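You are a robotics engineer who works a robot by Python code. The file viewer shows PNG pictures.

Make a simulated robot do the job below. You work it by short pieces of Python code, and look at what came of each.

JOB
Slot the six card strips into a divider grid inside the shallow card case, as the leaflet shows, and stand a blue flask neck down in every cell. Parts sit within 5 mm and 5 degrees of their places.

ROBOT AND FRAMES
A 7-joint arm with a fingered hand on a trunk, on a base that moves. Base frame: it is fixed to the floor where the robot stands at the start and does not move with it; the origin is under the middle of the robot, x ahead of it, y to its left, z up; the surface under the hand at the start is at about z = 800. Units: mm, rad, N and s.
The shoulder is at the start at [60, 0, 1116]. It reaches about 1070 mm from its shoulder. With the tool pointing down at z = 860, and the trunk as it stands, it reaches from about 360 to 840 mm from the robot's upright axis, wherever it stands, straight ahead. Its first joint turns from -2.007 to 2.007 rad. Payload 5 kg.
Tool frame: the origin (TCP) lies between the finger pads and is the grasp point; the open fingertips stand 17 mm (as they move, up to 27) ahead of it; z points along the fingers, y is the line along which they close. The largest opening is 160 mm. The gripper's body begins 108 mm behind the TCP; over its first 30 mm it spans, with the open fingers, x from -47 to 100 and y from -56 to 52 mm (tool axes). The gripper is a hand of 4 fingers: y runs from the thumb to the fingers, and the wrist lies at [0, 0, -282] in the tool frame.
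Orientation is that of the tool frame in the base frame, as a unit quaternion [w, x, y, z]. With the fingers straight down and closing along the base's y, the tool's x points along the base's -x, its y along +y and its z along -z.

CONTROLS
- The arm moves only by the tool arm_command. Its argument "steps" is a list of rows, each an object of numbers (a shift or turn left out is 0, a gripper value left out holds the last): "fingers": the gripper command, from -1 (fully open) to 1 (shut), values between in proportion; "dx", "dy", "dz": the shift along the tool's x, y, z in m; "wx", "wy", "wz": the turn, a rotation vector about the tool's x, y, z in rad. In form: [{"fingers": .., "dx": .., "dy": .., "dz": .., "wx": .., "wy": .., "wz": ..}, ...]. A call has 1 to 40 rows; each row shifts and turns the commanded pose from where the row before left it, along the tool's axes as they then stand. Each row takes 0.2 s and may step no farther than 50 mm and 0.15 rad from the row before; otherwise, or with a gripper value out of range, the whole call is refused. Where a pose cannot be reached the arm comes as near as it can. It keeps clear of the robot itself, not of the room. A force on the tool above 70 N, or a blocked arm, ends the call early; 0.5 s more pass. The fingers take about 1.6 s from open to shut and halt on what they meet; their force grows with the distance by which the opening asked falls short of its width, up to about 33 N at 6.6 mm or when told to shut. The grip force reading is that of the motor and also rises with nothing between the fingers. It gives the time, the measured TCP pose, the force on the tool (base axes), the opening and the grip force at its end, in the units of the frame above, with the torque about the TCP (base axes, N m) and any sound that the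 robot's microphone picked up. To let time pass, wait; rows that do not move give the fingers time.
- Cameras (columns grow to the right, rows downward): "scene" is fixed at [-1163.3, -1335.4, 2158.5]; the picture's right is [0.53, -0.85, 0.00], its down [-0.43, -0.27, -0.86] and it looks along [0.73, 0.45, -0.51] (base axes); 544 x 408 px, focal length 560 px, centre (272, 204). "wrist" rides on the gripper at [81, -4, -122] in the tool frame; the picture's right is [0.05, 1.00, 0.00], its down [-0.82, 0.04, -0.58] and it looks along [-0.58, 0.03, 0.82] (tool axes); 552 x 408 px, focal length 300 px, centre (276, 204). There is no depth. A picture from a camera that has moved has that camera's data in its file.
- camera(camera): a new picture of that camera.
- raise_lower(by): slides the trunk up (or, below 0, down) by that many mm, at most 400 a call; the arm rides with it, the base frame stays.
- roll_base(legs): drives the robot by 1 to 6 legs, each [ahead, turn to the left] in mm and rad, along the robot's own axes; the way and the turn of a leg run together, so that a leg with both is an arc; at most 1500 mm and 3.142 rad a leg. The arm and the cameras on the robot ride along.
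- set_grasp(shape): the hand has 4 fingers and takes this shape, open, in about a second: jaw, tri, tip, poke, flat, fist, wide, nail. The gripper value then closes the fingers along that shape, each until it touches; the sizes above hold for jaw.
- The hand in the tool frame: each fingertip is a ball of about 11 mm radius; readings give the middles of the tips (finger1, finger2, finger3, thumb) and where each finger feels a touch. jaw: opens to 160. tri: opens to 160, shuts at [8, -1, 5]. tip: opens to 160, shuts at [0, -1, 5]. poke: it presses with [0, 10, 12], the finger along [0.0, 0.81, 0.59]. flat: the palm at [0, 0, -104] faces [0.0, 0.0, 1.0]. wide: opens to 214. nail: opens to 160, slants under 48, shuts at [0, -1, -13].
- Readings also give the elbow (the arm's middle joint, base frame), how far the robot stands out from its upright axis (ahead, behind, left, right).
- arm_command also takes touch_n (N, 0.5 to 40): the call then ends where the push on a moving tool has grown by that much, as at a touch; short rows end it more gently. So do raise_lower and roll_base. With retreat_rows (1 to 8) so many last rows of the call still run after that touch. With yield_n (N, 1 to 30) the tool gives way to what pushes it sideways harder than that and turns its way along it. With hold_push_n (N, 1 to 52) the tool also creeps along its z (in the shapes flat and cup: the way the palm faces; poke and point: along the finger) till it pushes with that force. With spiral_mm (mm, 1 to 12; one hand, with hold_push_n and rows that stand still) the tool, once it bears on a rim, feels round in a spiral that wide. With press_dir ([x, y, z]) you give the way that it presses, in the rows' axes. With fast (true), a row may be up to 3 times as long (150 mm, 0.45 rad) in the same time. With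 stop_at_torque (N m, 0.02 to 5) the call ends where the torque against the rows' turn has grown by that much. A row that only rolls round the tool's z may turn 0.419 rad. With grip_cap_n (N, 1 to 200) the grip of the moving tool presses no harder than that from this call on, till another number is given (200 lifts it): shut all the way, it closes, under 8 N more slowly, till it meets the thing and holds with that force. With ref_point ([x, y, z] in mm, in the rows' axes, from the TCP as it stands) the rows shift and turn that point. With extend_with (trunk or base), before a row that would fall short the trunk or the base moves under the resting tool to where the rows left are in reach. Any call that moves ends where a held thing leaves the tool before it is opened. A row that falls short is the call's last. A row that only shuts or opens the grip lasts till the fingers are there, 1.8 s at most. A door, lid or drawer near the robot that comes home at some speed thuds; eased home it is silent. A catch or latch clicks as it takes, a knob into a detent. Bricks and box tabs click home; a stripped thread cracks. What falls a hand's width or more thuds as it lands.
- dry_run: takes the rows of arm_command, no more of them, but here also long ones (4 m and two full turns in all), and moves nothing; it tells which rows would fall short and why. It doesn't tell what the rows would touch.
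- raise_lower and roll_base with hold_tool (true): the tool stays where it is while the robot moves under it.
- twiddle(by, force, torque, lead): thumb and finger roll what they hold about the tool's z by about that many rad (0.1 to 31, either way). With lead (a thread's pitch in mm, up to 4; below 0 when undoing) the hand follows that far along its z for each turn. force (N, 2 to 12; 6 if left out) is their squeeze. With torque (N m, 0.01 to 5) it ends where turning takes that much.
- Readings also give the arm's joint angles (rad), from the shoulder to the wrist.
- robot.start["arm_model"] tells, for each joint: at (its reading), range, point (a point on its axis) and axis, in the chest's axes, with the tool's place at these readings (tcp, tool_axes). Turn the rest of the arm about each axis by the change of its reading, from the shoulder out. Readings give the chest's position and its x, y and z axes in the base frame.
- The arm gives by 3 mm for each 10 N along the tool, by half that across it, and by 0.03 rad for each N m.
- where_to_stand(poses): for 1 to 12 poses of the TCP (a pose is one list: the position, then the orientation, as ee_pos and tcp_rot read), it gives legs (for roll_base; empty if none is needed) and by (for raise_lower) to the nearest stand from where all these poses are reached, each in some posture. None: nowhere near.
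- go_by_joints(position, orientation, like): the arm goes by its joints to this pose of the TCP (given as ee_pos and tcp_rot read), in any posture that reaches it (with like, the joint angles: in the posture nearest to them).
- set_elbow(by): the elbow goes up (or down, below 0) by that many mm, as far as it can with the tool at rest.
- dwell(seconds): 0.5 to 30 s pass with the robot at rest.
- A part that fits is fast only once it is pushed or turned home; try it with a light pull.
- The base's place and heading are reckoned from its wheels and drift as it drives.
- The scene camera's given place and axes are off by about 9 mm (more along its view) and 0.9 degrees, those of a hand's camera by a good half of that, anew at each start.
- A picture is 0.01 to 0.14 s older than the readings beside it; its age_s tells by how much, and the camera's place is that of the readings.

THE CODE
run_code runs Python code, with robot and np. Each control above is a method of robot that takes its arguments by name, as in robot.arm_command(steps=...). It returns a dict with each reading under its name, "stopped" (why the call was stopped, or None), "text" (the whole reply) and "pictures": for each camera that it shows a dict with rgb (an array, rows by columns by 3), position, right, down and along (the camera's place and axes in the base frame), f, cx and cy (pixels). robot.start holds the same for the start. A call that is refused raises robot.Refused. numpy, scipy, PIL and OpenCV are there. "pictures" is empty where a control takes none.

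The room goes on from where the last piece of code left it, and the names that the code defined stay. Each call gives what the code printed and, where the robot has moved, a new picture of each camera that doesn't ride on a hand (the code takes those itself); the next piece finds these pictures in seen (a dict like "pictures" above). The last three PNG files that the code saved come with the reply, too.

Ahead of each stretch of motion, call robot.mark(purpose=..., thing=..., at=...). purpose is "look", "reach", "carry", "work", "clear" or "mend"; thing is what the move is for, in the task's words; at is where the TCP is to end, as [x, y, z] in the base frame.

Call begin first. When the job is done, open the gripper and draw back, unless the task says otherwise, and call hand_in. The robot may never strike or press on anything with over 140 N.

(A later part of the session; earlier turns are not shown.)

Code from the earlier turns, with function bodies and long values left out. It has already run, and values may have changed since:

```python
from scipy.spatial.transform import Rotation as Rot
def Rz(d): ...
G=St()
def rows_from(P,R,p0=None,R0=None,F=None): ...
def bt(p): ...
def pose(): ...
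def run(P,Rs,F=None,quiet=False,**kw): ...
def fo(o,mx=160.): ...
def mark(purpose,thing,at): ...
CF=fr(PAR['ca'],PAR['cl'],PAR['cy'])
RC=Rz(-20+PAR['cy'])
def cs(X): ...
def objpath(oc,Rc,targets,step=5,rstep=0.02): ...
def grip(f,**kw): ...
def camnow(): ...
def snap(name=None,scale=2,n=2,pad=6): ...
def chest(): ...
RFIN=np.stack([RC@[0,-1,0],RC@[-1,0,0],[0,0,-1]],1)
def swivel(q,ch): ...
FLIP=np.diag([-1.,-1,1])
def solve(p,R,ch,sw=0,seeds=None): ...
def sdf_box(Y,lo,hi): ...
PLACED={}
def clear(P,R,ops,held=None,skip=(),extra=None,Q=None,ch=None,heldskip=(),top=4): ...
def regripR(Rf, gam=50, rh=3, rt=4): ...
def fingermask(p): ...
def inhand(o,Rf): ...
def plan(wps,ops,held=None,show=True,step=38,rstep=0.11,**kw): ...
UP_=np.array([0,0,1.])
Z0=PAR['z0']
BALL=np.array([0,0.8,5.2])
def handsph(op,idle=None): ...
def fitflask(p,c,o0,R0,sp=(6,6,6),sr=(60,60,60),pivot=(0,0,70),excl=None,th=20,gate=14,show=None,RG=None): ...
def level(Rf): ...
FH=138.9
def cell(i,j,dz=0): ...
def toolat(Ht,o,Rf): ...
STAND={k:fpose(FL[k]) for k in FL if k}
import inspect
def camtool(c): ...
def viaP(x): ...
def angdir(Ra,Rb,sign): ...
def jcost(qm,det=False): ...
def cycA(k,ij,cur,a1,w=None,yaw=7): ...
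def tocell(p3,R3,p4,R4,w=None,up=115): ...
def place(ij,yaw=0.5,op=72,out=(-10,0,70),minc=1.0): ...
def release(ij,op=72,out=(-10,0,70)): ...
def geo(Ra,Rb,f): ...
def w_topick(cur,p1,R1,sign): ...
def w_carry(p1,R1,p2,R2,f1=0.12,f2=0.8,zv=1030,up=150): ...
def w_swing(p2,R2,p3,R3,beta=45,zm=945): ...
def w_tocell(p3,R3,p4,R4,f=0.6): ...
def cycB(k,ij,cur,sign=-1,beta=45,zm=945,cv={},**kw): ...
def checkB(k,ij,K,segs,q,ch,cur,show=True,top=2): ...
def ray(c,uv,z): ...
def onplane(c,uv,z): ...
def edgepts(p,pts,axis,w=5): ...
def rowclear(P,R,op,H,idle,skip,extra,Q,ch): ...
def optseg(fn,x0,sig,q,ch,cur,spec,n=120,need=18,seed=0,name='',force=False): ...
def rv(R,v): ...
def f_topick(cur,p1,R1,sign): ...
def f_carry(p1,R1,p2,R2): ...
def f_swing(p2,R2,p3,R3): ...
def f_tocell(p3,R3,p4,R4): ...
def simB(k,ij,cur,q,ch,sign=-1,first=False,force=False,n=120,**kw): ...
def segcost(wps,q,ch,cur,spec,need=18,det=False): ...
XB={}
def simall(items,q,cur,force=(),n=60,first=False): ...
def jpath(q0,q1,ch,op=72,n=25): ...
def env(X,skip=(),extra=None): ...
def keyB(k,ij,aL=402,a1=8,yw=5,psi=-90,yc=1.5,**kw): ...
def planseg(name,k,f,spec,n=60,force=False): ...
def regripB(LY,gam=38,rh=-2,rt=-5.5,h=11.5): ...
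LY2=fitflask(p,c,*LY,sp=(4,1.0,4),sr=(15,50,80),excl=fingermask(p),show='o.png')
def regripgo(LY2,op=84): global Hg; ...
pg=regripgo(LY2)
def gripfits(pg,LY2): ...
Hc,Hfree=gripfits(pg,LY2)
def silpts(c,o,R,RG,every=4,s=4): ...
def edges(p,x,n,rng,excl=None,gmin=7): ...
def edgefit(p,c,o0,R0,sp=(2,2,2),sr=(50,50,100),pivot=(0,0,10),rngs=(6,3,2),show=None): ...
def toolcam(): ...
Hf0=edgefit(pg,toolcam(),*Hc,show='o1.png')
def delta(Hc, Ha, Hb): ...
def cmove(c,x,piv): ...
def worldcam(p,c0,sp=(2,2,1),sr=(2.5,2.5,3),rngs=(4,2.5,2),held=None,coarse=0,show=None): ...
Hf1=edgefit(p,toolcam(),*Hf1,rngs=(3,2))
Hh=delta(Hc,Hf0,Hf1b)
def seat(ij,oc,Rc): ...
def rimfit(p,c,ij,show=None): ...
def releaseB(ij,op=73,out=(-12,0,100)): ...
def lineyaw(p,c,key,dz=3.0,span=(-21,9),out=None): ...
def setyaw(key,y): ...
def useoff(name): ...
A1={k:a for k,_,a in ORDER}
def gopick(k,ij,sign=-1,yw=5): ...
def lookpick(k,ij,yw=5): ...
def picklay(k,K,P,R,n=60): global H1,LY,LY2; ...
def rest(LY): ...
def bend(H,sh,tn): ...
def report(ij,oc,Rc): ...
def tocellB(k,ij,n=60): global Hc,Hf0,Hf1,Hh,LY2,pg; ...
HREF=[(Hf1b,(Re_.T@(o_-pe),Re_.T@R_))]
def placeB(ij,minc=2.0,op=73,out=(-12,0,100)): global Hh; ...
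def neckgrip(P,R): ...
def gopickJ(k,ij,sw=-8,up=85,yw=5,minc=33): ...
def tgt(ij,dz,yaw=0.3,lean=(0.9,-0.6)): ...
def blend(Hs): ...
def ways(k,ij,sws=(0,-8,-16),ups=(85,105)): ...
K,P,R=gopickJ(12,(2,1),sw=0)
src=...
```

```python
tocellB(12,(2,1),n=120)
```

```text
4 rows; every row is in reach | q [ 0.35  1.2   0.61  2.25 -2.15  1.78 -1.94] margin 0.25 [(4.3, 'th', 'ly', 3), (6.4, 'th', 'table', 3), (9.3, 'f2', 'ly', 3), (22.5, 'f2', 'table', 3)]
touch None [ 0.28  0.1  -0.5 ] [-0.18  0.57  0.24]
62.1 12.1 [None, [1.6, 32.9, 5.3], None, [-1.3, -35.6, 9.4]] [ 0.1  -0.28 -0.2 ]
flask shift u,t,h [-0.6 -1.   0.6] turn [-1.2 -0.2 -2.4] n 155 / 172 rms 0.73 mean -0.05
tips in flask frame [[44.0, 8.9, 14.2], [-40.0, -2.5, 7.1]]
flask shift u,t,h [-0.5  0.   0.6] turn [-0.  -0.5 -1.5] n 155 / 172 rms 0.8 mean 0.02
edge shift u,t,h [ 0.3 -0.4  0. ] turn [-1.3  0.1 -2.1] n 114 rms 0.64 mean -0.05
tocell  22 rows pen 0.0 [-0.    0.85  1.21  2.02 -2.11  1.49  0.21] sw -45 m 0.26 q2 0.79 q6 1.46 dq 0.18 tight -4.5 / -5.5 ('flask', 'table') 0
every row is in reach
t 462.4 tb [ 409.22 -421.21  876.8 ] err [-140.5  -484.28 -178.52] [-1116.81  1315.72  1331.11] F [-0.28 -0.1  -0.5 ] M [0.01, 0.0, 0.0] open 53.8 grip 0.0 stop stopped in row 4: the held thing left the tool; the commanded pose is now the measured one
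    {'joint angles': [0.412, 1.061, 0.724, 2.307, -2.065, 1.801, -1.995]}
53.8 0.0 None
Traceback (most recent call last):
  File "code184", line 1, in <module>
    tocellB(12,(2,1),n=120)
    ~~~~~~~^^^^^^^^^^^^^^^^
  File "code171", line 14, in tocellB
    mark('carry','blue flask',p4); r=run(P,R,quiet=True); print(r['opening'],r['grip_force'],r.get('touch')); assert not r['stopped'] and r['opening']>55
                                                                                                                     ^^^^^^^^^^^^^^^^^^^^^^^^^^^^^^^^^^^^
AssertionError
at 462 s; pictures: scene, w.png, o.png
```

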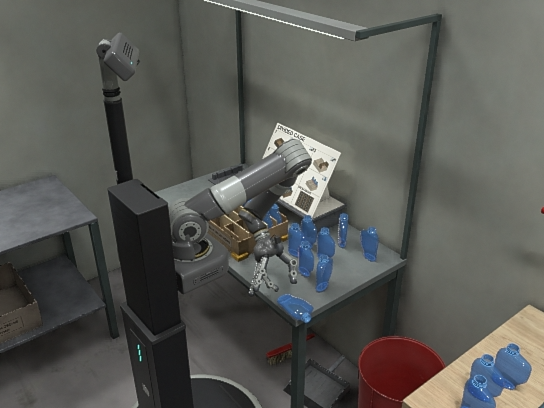

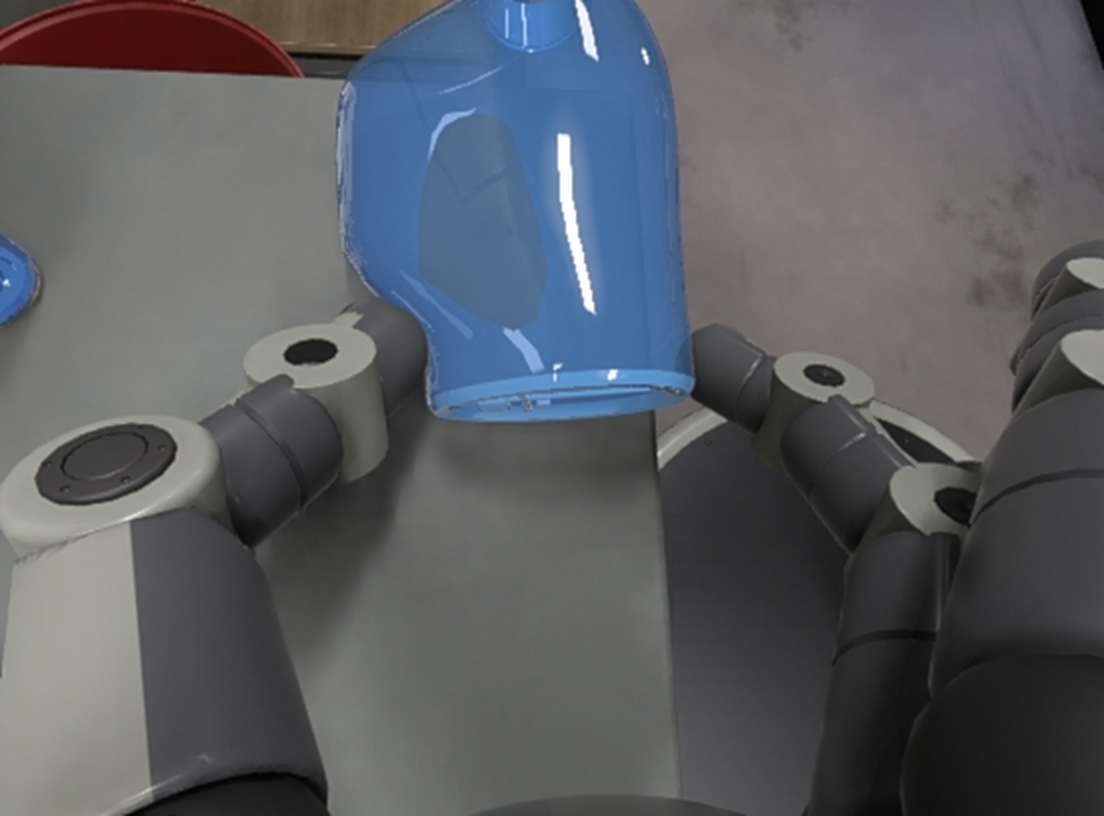

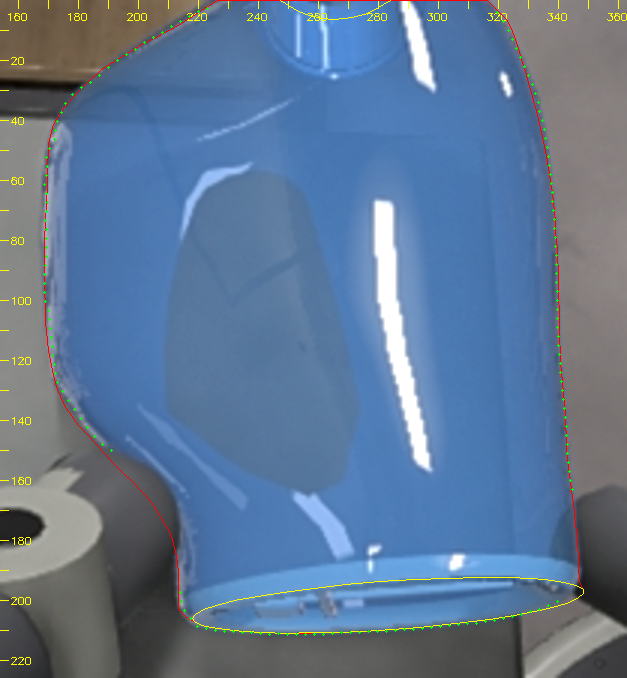

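```python
print(G.last.get('stopped'),{k:v for k,v in G.last.items() if 'sound' in k}); print(G.last['text'][-400:] if 'text' in G.last else '')
useoff('pick'); p=snap('w.png'); c=camnow(); p['fm']=fingermask(p)
LY3=fitflask(p,c,*LY2,sp=(15,1.5,15),sr=(20,200,150),excl=p['fm'],gate=30,show='o.png'); print(bt(LY3[0]),bt(LY3[1][:,0]),bt(LY3[1][:,2]),bt(LY2[0]))
```

```text
stopped in row 4: the held thing left the tool; the commanded pose is now the measured one {}
low a turn about the tool's z of: [5.585, -1.047]
trunk travel left (down, up): [-824.0, 166.0]
robot x, y, heading: [-70.4, -313.0, -0.346]
stands out: [478.0, 302.0, 345.0, 345.0]
chest position: [-73.1, -312.0, 1215.1]
chest axes: [[0.9407, -0.3392, -0.0005], [0.3392, 0.9407, 0.0], [0.0004, -0.0002, 1.0]]
stopped in row 4: the held thing left the tool; the commanded pose is now the measured one
flask shift u,t,h [-3.8 -0.7 11.3] turn [ 0.7 -5.6  0.6] n 161 / 256 rms 0.56 mean -0.04
[ 398.51 -427.72  816.7 ] [ 0.99 -0.07 -0.11] [-0.07 -1.    0.02] [ 395.11 -416.21  816.7 ]
at 462 s; pictures: w.png, o.png
```

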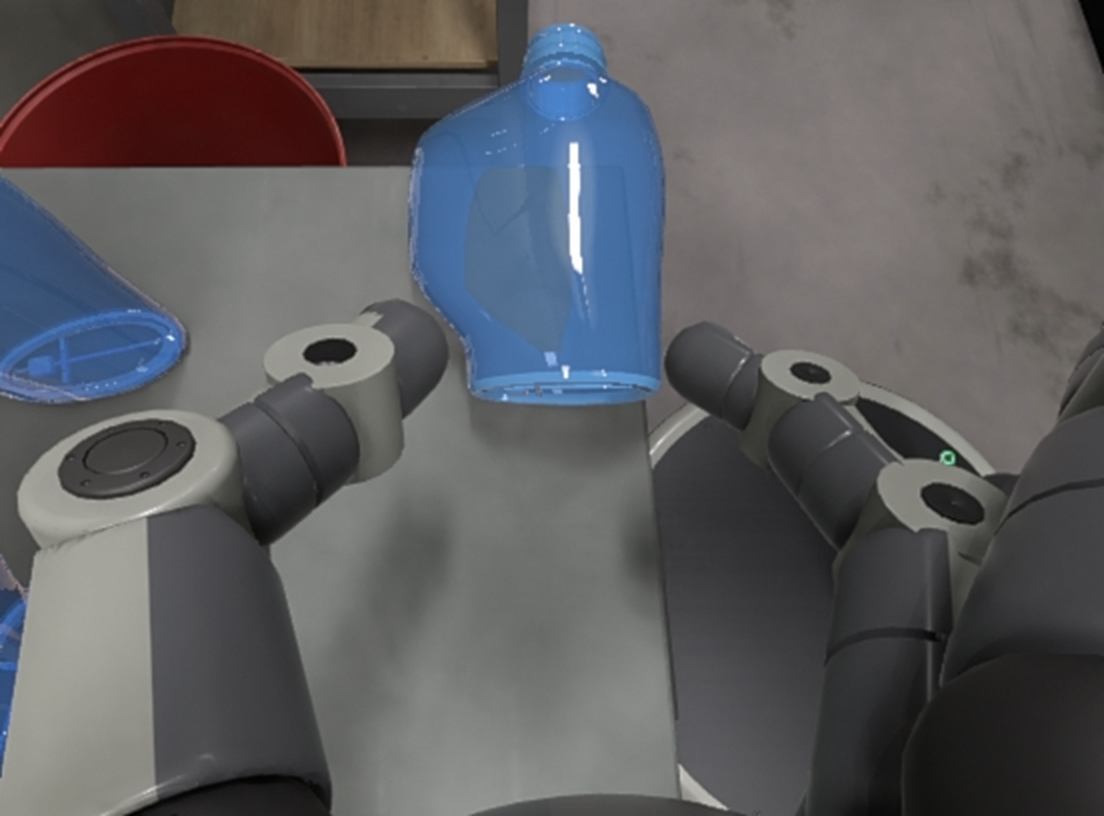

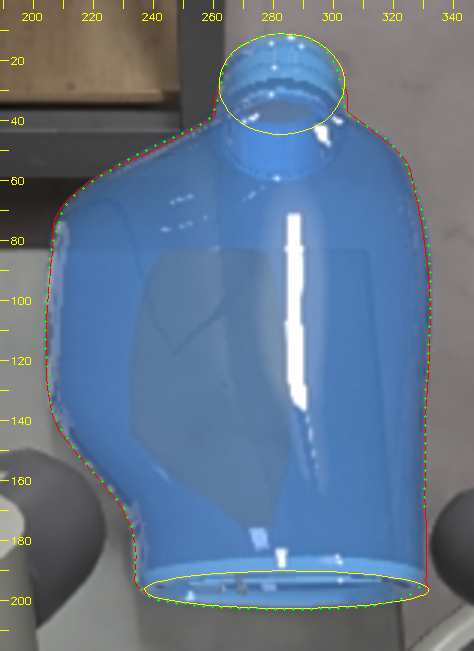

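```python
def regripB(LY,gam=38,rh=-1,rt=-1,h=9.5):
    o,Rf=LY; L=level(Rf); R=regripR(L,gam,rh,rt)@FLIP; b=o+Rf@[-0.5,0,h]; b[2]=Z0+17.7; return b-R@BALL,R
def gridsdf(X):
    Y=(X-CF(0,0,0))@RC; d=[sdf_box(Y,(x-2.5,-163,800),(x+2.5,163,904)) for x in (75.3,25.5,-24.4,-72.5)]
    d+=[sdf_box(Y,(-124,y-1.7,800),(125,y+1.7,904)) for y in (55.3,-54)]+[sdf_box(Y,(x-1.7,a,800),(x+1.7,b,904)) for x in (123.5,-122.3) for a,b in ((54,162),(-161,-53))]
    d+=[sdf_box(Y,(-130,y-2,800),(130,y+2,885)) for y in (164,-164)]+[sdf_box(Y,(x-2,-166,800),(x+2,166,885)) for x in (128,-128)]
    return np.min(d,0)
def fineclear(pe,Re,op):
    out=[]
    for k,v in handsph(op,(95,102,110,124)).items():
        X=pe+v[:,:3]@Re.T; out.append((round(float((gridsdf(X)-v[:,3]).min()),1),k,'grid'))
    G.idle=(95,102,110,124); return sorted(out+[x[:3] for x in clear([pe],[Re],op,skip=('case',),top=4)])[:4]
LY2=rest(LY3); p3,R3=regripB(LY2); H=(R3.T@(LY2[0]-p3),R3.T@LY2[1]); Hp=bend(H,[0.3,0,1.0],[1.2,-0.7,-4])
print('tips',[(H[1].T@(np.array(t)-H[0])).round(1).tolist() for t in ([0,-43,4],[0,40,5.6])],'thumb nail over table',round((p3+R3@[-8,-61.5,17.2])[2]-Z0,1))
PL0=dict(PLACED)
for ij in ((3,2),(4,2),(2,1),(3,1),(4,1),(2,0),(3,0),(4,0)):
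    print(ij,fineclear(*toolat(Hp,*tgt(ij,-1)),72)); PLACED['c%d%d'%ij]=(cell(*ij,-1.7),RFIN)
PLACED.clear(); PLACED.update(PL0)
```

```text
tips [[42.9, 6.2, 9.3], [-39.6, -3.2, 9.2]] thumb nail over table 2.9
(3, 2) [(6.7, 'f1', 'grid'), (19.1, 'f2', 'grid'), (20.6, 'th', 'grid'), (22.1, 'f2', 'c22')]
(4, 2) [(19.1, 'f2', 'grid'), (21.0, 'th', 'grid'), (24.2, 'f2', 'c32'), (24.4, 'f1', 'grid')]
(2, 1) [(2.3, 'f3', 'c10'), (7.3, 'f1', 'grid'), (12.6, 'th', 'c32'), (13.3, 'th', 'c22')]
(3, 1) [(6.7, 'f1', 'grid'), (12.7, 'th', 'c42'), (13.6, 'th', 'c32'), (19.1, 'f2', 'grid')]
(4, 1) [(7.6, 'f1', 'grid'), (13.6, 'th', 'c42'), (19.1, 'f2', 'grid'), (22.7, 'th', 'grid')]
(2, 0) [(14.4, 'th', 'c21'), (14.7, 'th', 'c31'), (21.9, 'th', 'grid'), (22.4, 'f2', 'grid')]
(3, 0) [(14.4, 'th', 'c31'), (14.7, 'th', 'c41'), (21.6, 'th', 'grid'), (22.0, 'f2', 'grid')]
(4, 0) [(14.4, 'th', 'c41'), (22.1, 'th', 'grid'), (22.5, 'f2', 'grid'), (23.4, 'f2', 'c30')]
at 462 s; pictures: none, as the robot has not moved
```

```python
def tgt(ij,dz,yaw=0.3,lean=(0.3,0)):
    if ij==(2,1): lean=(1.6,-0.8); yaw=0.8
    Rt=Rot.from_rotvec(RC@np.radians([lean[0],lean[1],0])).as_matrix()@Rz(yaw)@RFIN; return cell(*ij,dz-FH)-Rt[:,2]*FH,Rt
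def tipsin(H,r): return [(H[1].T@(np.array(x)-H[0])).round(1).tolist() for x in (r['fingertips'][3],r['fingertips'][1])]
def pinchbase(LY2,pre=[],op=84):
    global Hc,Hf0,Hf1,Hh,pg
    p3,R3=regripB(LY2); G.idle=(110,124)
    P,R,ok,cl=plan([(p3-R3[:,2]*8+UP_*22,R3,15),(p3,R3)],op,step=26,extra={'ly':LY2},top=4); assert ok and cl[0][0]>2
    if pre: P,R=pre[0]+P[1:],pre[1]+R[1:]
    r=run(P,R,[fo(op)]*len(P),quiet=True); print('touch',r.get('touch'),bt(r['force']),G.err[0])
    r=grip(fo(73),grip_cap_n=12); r=grip(fo(54),grip_cap_n=12); t=r.get('touch'); print(r['opening'],r['grip_force'],t,bt(r['force']))
    assert 56<r['opening']<68 and r['grip_force']>8 and t and t[1] and t[3],'grip?'
    pg=snap(); pg['fm']=fingermask(pg)
    Hc=inhand(*fitflask(pg,camnow(),*LY2,sp=(4,0.1,4),sr=(1,60,100),pivot=(0,0,10),excl=pg['fm'])); Hf0=edgefit(pg,toolcam(),*Hc); print('tips',tipsin(Hc,r))
    e,Re=pose(); assert min(x[2] for x in tipsin(Hc,r))>5.5
    mark('carry','blue flask',e+UP_*10); r=run([e+UP_*3,e+UP_*10],[Re]*2,quiet=True); print('lifted',r['opening'],r['grip_force'],r.get('touch'),r['stopped']); assert not r['stopped']
    p=snap('w.png'); p['fm']=fingermask(p); Hf1=edgefit(p,toolcam(),*Hf0,sp=(1.5,1,1.5),sr=(35,40,60),show='o.png'); Hh=delta(Hc,Hf0,Hf1); print('tips',tipsin(Hh,r))
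mark('mend','blue flask',p3); e,Re=pose(); top=p3-R3[:,2]*14; top[2]=e[2]
pinchbase(LY2,pre=([(e+top)/2,top,top-UP_*10],[geo(Re,R3,0.5),R3,R3]))
```

```text
4 rows; every row is in reach | q [ 0.38  1.2   0.61  2.25 -2.17  1.78 -1.93] margin 0.27 [(6.5, 'th', 'table', 3), (7.6, 'th', 'ly', 3), (9.1, 'f2', 'ly', 3), (19.5, 'f2', 'table', 3)]
touch None [-0.57  0.11  0.9 ] [-2.05  1.3  -1.69]
60.1 12.5 [None, [1.6, 32.2, 5.1], None, [-0.6, -34.3, 8.4]] [0.33 0.55 0.1 ]
flask shift u,t,h [ 0.  -0.   0.9] turn [-0.   0.2 -3.8] n 147 / 179 rms 0.86 mean -0.25
edge shift u,t,h [-0.1 -1.4  0.7] turn [-0.3 -0.2  1.7] n 110 rms 0.51 mean -0.01
tips [[41.6, 8.7, 8.0], [-39.2, -6.8, 8.1]]
lifted 60.0 11.6 [None, [2.3, 32.9, 5.1], None, [-1.3, -34.9, 7.6]] None
edge shift u,t,h [ 0.  -0.1  0.3] turn [ 1.5 -0.2  1. ] n 110 rms 0.56 mean 0.05
tips [[41.7, 7.9, 7.3], [-39.4, -6.0, 8.0]]
at 467 s; pictures: scene, w.png, o.png
```

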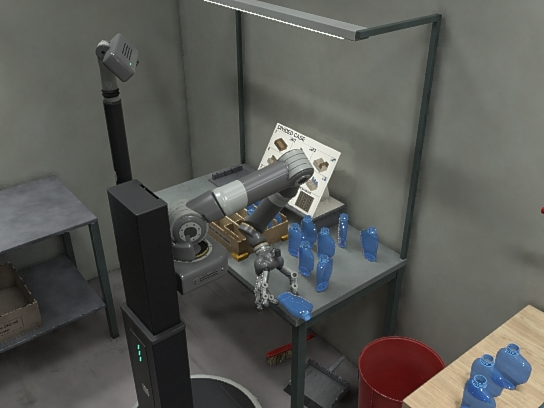

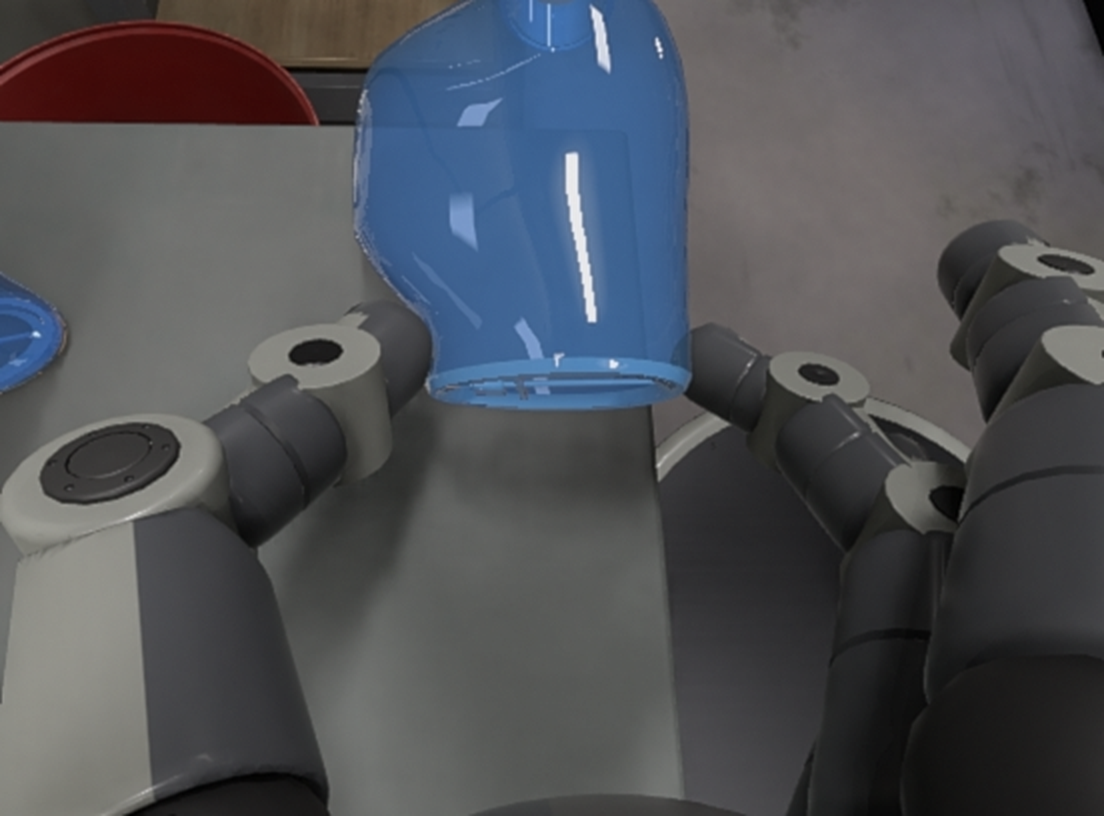

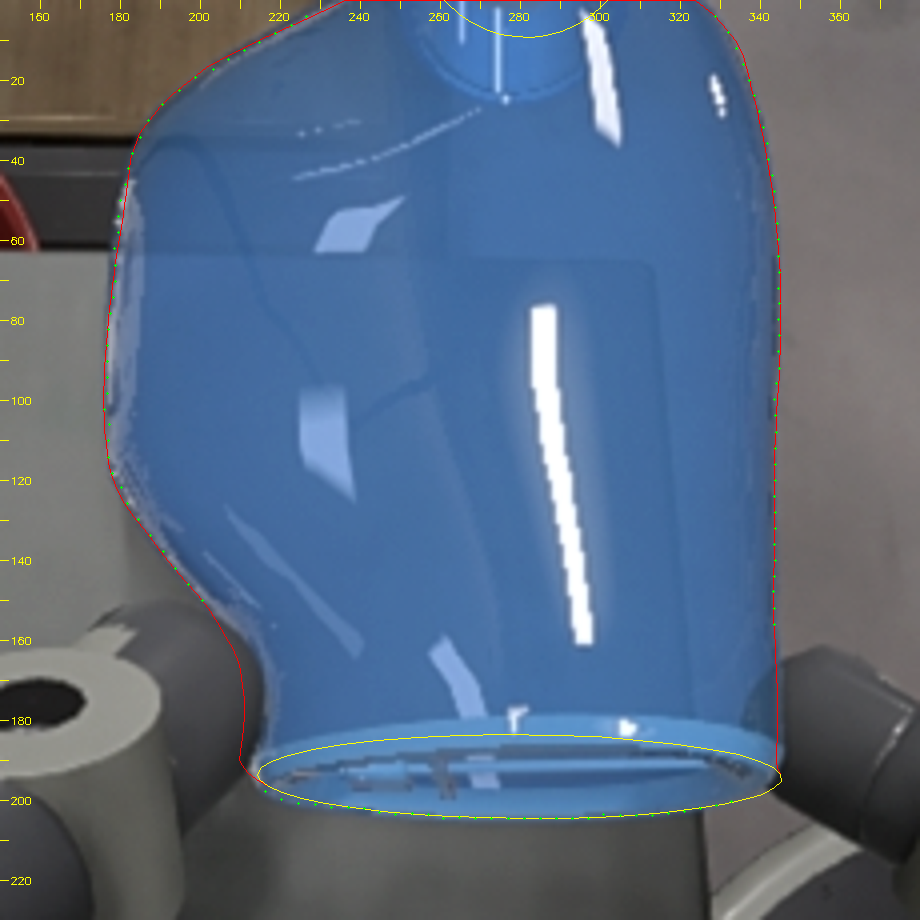

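```python
def carrycell(k,ij,n=120):
    global Hf1,Hh,Hl
    Hl=Hf1; Hp=blend([Hh]+[delta(t,f,Hf1) for f,t in HREF]); useoff('cell'); p4,R4=toolat(Hp,*tgt(ij,-2))
    P,R,pen=planseg('tocell',k,f_tocell(*pose(),p4,R4),(60,Hp,(97,),(),None),n=n); assert pen<2
    mark('carry','blue flask',p4); r=run(P,R,quiet=True); print(r['opening'],r['grip_force'],r.get('touch')); assert not r['stopped'] and r['opening']>55
    p=snap('w.png'); p['fm']=fingermask(p); Hf1=edgefit(p,toolcam(),*Hl,sp=(1.2,0.6,1.2),sr=(15,25,20),show='o1.png'); Hh=delta(Hc,Hf0,Hf1)
    c=worldcam(p,camnow(),sp=(3,3,1),held=Hf1,show='o.png'); ec,Rec=camtool(c); e,Re=pose(); print('tool by picture - est',bt(ec-e).round(1)); G.vis=(ec,Rec)
    report(ij,ec+Rec@Hh[0],Rec@Hh[1])
XB.pop((12,'tocell')); carrycell(12,(3,2))
```

```text
roll of earlier grips against this fit [-2.5 -1.8 -3.7]
tocell  22 rows pen 0.0 [ 0.23  0.59  1.29  2.3  -1.9   1.3   0.27] sw -33 m 0.24 q2 0.56 q6 1.28 dq 0.2 tight 4.6 / 3.6 ('flask', 'table') 0
every row is in reach
59.4 11.9 [None, [1.6, 32.3, 5.5], None, [-1.0, -34.3, 7.8]]
edge shift u,t,h [-0.4 -0.  -0.2] turn [-0.9  0.6 -0.9] n 107 rms 0.6 mean 0.04
cam [ 1.1  0.9 -0.9] [ 3.1  3.2 -2.1] {'g1': (2, 0.2), 'Lt1': (2, 0.1), 'Lt2': (3, 0.1), 'Lwt2': (1, -0.1), 'Rt2': (1, 0.8), 'cR': (1, -0.2)} {'c01': (36, -0.5, 0.8), 'c02': (34, -0.5, 0.5), 'c12': (33, -0.3, 0.5), 'c11': (44, -0.5, 0.7), 'c10': (17, -0.9, 0.9), 'c22': (41, -0.4, 0.5)}
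tool by picture - est [ 0.9  0.8 -1.4]
base [  0.2   0.1 117.5] neck [ -4.   -0.1 117.6] turn [-1.7  0.1 -1.1]
at 472 s; pictures: scene, w.png, o1.png, o.png
```

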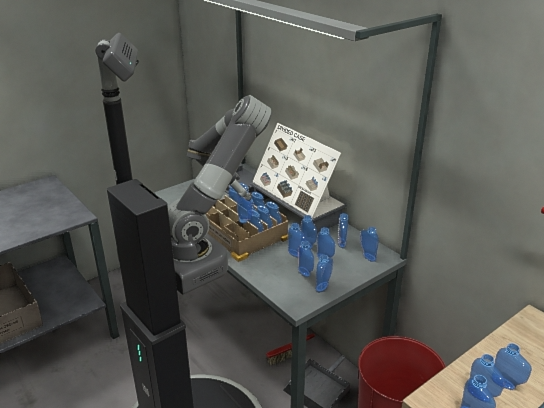

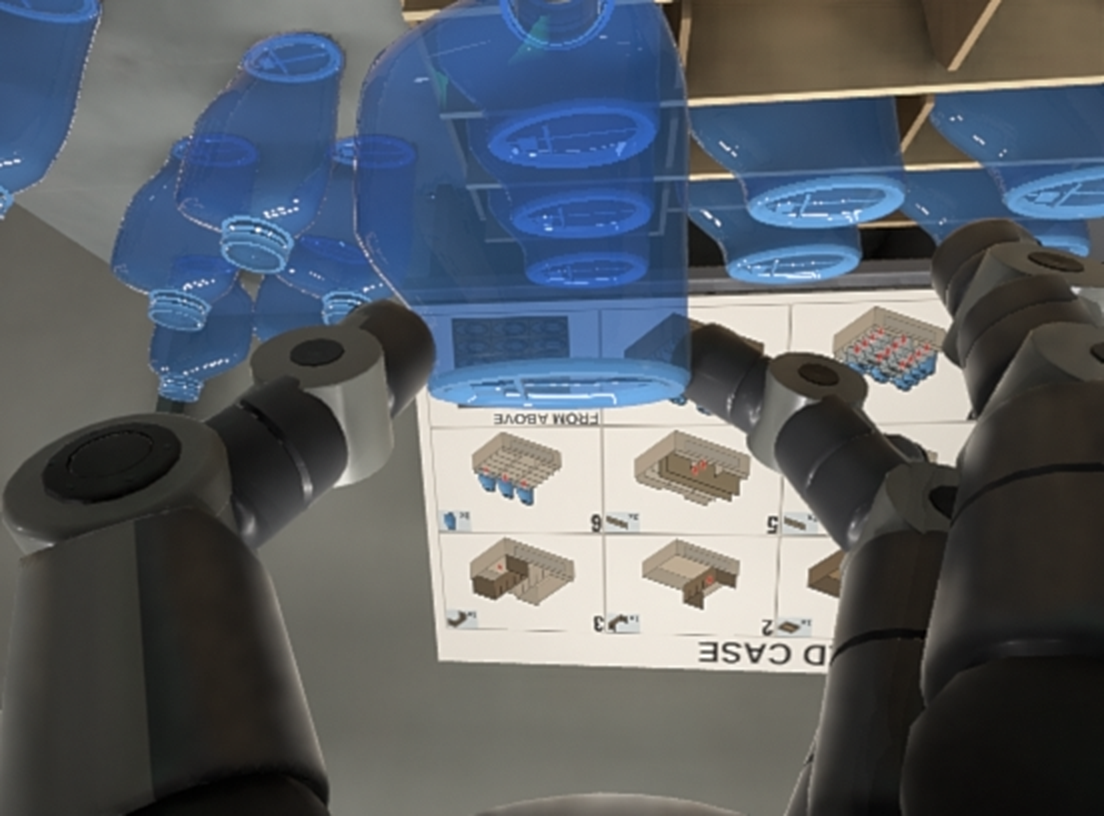

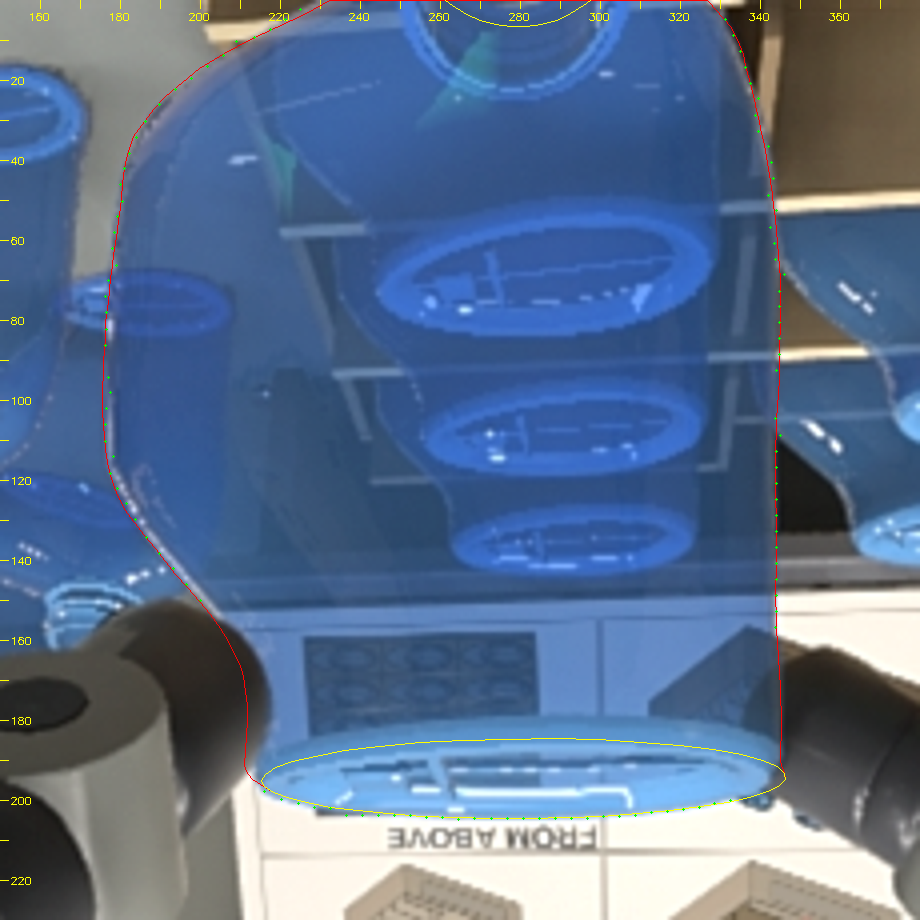

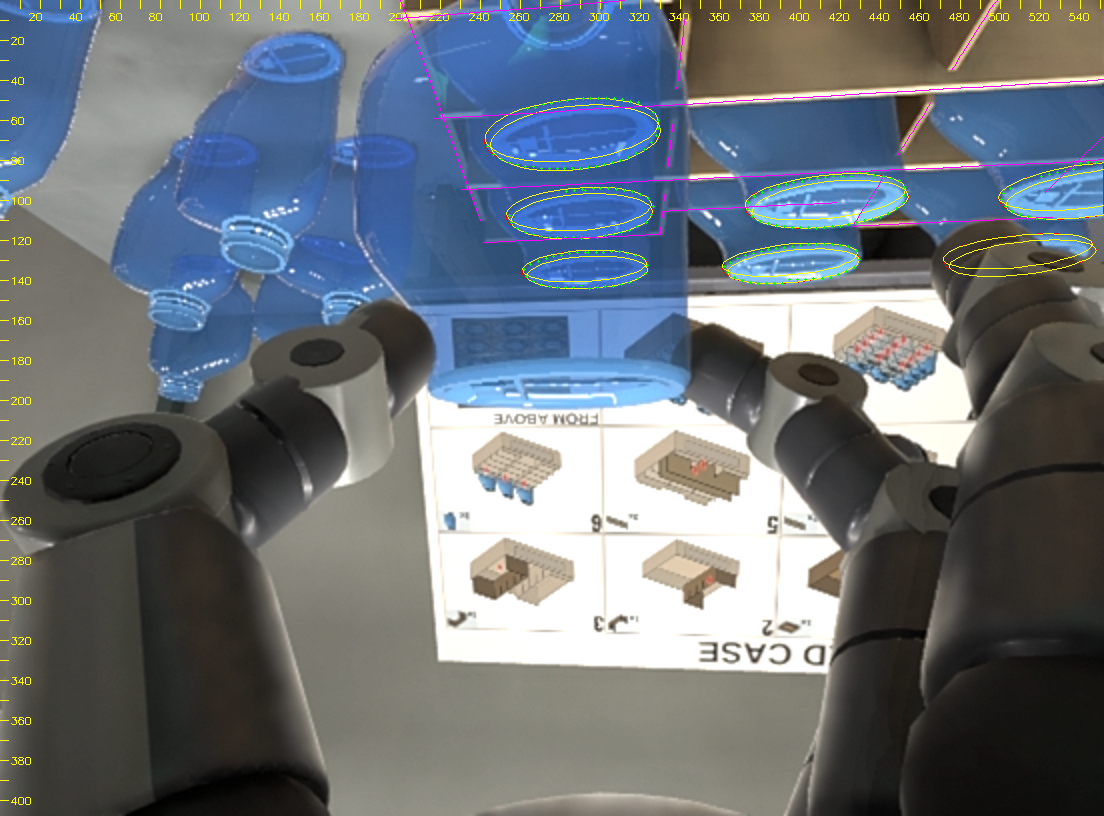

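```python
def placeB(ij,minc=1.8,op=73,out=(-12,0,100)):
    global Hh
    ec,Rec=G.vis; alt=[delta(t,f,Hf1) for f,t in HREF]
    print('neck by references - by own grip',[(RC.T@Rec@((h[0]+h[1][:,2]*FH)-(Hh[0]+Hh[1][:,2]*FH))).round(1).tolist() for h in alt])
    Hh=blend([Hh]+alt); G.est=(ec,Rec); oc,Rc=ec+Rec@Hh[0],Rec@Hh[1]
    P,R=objpath(oc,Rc,[(*tgt(ij,99),10),(*tgt(ij,7),19)],rstep=0.03); pe,Re=toolat(Hh,*tgt(ij,-1))
    t=robot.dry_run(steps=rows_from(P+[pe],R+[Re]))['text']; cl=fineclear(pe,Re,op); print(t[:21],cl)
    assert t.startswith('every') and cl[0][0]>minc,'not clear'
    r=run(P,R,quiet=True); assert not r['stopped']; print('force',bt(r['force']))
    p=snap('o1.png'); c=worldcam(p,camnow(),held=Hf1); ec,Rec=camtool(c); oc,Rc=ec+Rec@Hh[0],Rec@Hh[1]; report(ij,oc,Rc)
    assert np.abs(cs(oc+Rc[:,2]*FH)-cs(cell(*ij,7-FH))).max()<4
    G.est=(ec,Rec); r=seat(ij,oc,Rc); dz=(pose()[0]+pose()[1]@Hh[0])[2]-cell(*ij)[2]; assert dz<2.0,'stopped high'
    p,c=releaseB(ij,op,out); key='c%d%d'%ij; y=lineyaw(p,c,key); print('yaw by mould line',y); setyaw(key,y[0]); G.lastpc=(p,c)
    # what the grip really was, for the next ones
    dx=cs(PLACED[key][0])-cs(cell(*ij)); yin=-np.degrees(Rot.from_matrix(RFIN.T@Rc).as_rotvec()[2])
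    HREF.append((Hf1,bend(Hh,[0,0,0],[0.6*np.degrees(dx[0]/125),0.6*np.degrees(-dx[1]/125),yin-y[0]])))
placeB((3,2))
```

```text
neck by references - by own grip [[2.3, 0.7, -0.5], [2.6, 0.5, -0.5], [2.1, 0.5, -0.4]]
roll of earlier grips against this fit [-1.5 -0.8 -2.7]
every row is in reach [(8.1, 'f1', 'grid'), (20.4, 'f2', 'grid'), (21.8, 'th', 'grid'), (22.0, 'f2', 'c22')]
force [-0.22  0.03  0.7 ]
cam [-0.8 -1.   1.3] [-2.  -0.3  4.3] {'g2': (9, 0.1), 'g3': (18, -0.0), 'Rt0': (5, 0.0), 'Rt1': (3, 0.0), 'Rt2': (2, -0.1), 'cR': (2, 0.8)} {'c02': (36, -0.3, 1.0), 'c12': (42, 0.6, 0.8), 'c22': (24, 0.2, 1.0)}
base [-1.  -1.1  9.3] neck [-0.8 -1.   9.3] turn [ 0.1 -0.  -0.7]
t 475.5 tb [501.76 -43.11 938.5 ] err [-0.56  0.13  3.32] [-2.12 -1.94  0.02] F [-1.06 -0.6   1.3 ] M [0.01, 0.01, -0.04] open 59.4 grip 12.1 stop stopped in row 5: the force on the tool changed by as much as was asked; the commanded pos
    {'touch': [None, [1.1, 32.4, 5.4], None, [-1.5, -34.3, 7.7]], 'joint angles': [0.01, 0.878, 0.997, 2.327, -2.309, 1.408, 0.538]}
touch at -1.2 [-1.06 -0.6   1.3 ] [None, [1.1, 32.4, 5.4], None, [-1.5, -34.3, 7.7]]
open 72.0 None
t 478.5 tb [ 488.77  -44.58 1040.2 ] err [-0.99 -1.56  1.7 ] [2.94 2.16 2.96] F [ 0.72  0.37 -0.7 ] M [0.02, 0.02, 0.0] open 72.6 grip 0.1 stop 
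    {'joint angles': [0.195, 0.663, 1.272, 2.354, -2.018, 1.367, 0.36]}
cam [0.5 0.5 0.7] [ 0.6  3.5 -1.8] {'g0': (1, 0.3), 'g1': (3, 0.1), 'g2': (17, 0.1), 'Lt1': (2, 0.1), 'Lt2': (3, -0.0), 'Rt1': (1, 0.0), 'Rt2': (3, -0.1), 'Rt3': (2, -0.1), 'Rt4': (2, -0.1), 'Rwt': (1, 0.1), 'cR': (8, 0.2)} {'c01': (34, -0.4, 1.1), 'c02': (32, -0.5, 1.0), 'c12': (37, -0.3, 1.2), 'c11': (41, -0.4, 1.1), 'c22': (45, -0.1, 0.8)}
cell (3, 2) off x,y,yaw [-0.1 -0.1  3.6] n 78 rms 0.64
yaw by mould line (2.0, 24)
at 479 s; pictures: scene, o1.png, w.png, o.png
```

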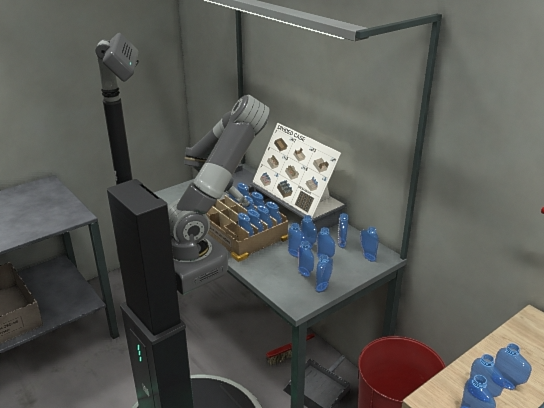

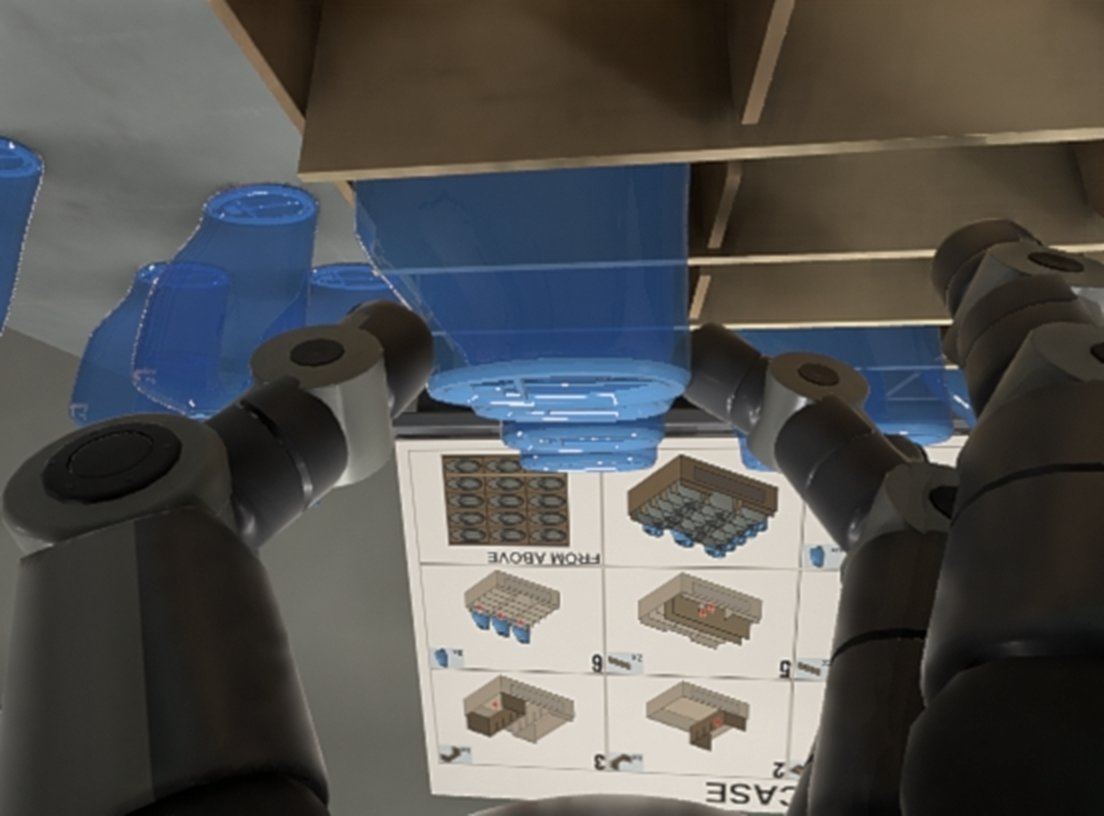

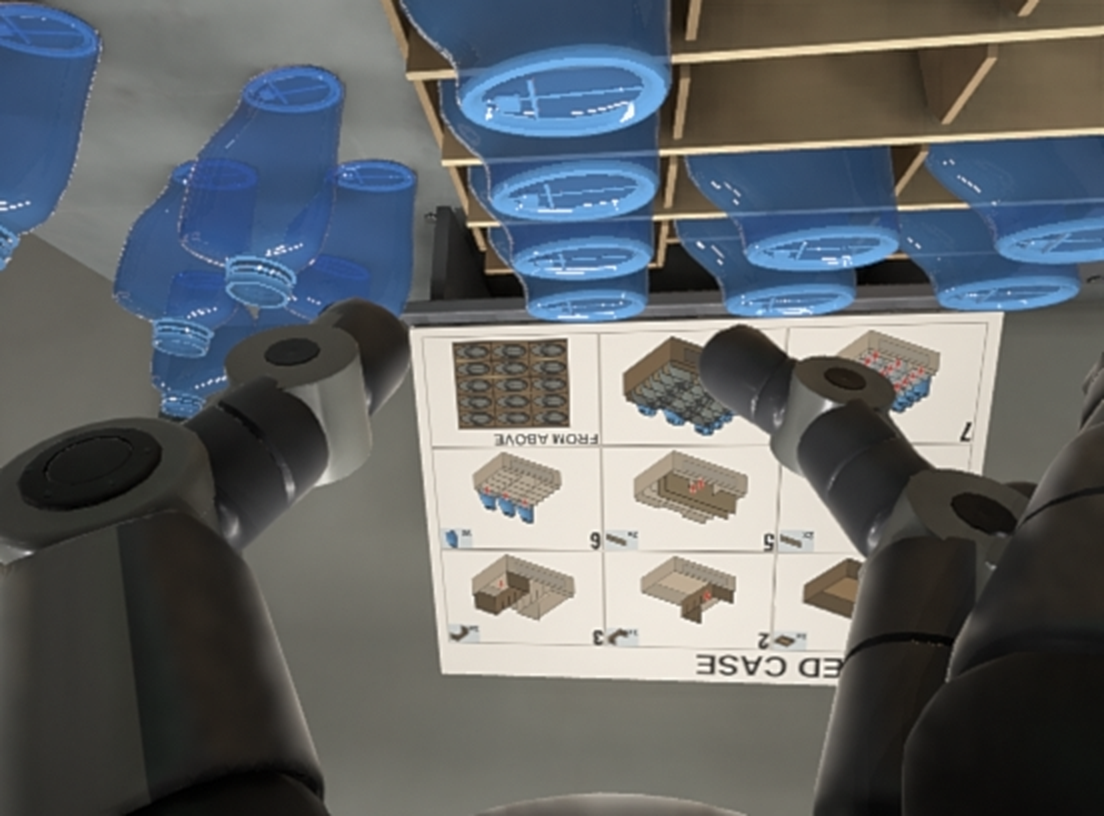

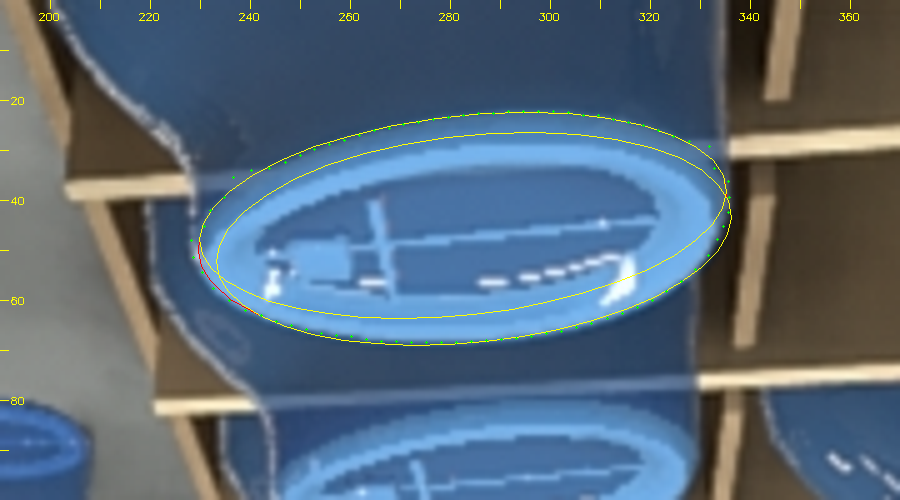

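```python
import inspect
print(STAND.keys(), PLACED.keys())
ways(11,(4,2))
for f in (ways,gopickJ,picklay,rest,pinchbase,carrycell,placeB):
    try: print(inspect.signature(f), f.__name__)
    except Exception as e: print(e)
```

```text
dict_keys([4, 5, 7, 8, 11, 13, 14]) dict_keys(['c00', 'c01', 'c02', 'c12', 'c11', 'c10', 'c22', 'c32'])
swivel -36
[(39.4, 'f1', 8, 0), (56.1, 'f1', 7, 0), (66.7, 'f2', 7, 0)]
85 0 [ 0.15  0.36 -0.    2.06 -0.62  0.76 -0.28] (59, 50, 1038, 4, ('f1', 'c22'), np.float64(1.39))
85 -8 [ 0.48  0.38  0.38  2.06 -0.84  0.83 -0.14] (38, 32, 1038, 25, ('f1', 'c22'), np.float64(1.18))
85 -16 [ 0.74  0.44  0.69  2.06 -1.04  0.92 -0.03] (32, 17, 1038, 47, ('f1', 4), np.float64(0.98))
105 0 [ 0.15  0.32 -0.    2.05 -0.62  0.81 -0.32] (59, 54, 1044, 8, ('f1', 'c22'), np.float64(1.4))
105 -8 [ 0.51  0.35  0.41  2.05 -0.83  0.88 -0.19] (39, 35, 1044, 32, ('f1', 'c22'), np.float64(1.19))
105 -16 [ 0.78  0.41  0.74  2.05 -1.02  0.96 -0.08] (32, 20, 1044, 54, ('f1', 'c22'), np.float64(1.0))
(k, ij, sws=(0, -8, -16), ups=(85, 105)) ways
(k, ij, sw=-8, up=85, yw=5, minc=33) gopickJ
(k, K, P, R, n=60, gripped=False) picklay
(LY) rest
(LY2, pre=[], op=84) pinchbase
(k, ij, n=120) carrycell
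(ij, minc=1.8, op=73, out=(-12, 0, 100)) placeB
at 479 s; pictures: none, as the robot has not moved
```

```python
K,P,R=gopickJ(11,(4,2),sw=-16,up=85)
```

```text
[ 0.74  0.44  0.69  2.06 -1.04  0.92 -0.03] (32, 17, 1038, 47, ('f1', 4), np.float64(0.98))
t 481.0 tb [ 568.11 -452.48 1024.3 ] err [0.17 0.16 0.7 ] [ 2.44 -4.7  -1.1 ] F [-0.55  0.33  0.4 ] M [-0.02, -0.02, 0.01] open 72.7 grip 0.0 stop 
    {'joint angles': [0.705, 0.428, 0.642, 2.066, -1.011, 0.897, -0.042]}
neck [ 568.36 -449.81  939.67] moved [-0.74  3.99  0.  ] score 108
flask shift u,t,h [-0.   0.5 -0.2] turn [-0.2 -0.   2.4] n 88 / 96 rms 0.67 mean -0.24
yaw 13.2 was 10.8
5 rows; every row is in reach | q [ 0.6   0.59  0.53  2.1  -1.2   0.75  0.2 ] margin 0.47 [(8.7, 'f2', 11, 4), (10.3, 'th', 11, 4), (35.3, 'f1', 8, 4), (50.3, 'f1', 7, 4)]
at 481 s; pictures: scene, w.png, o.png
```

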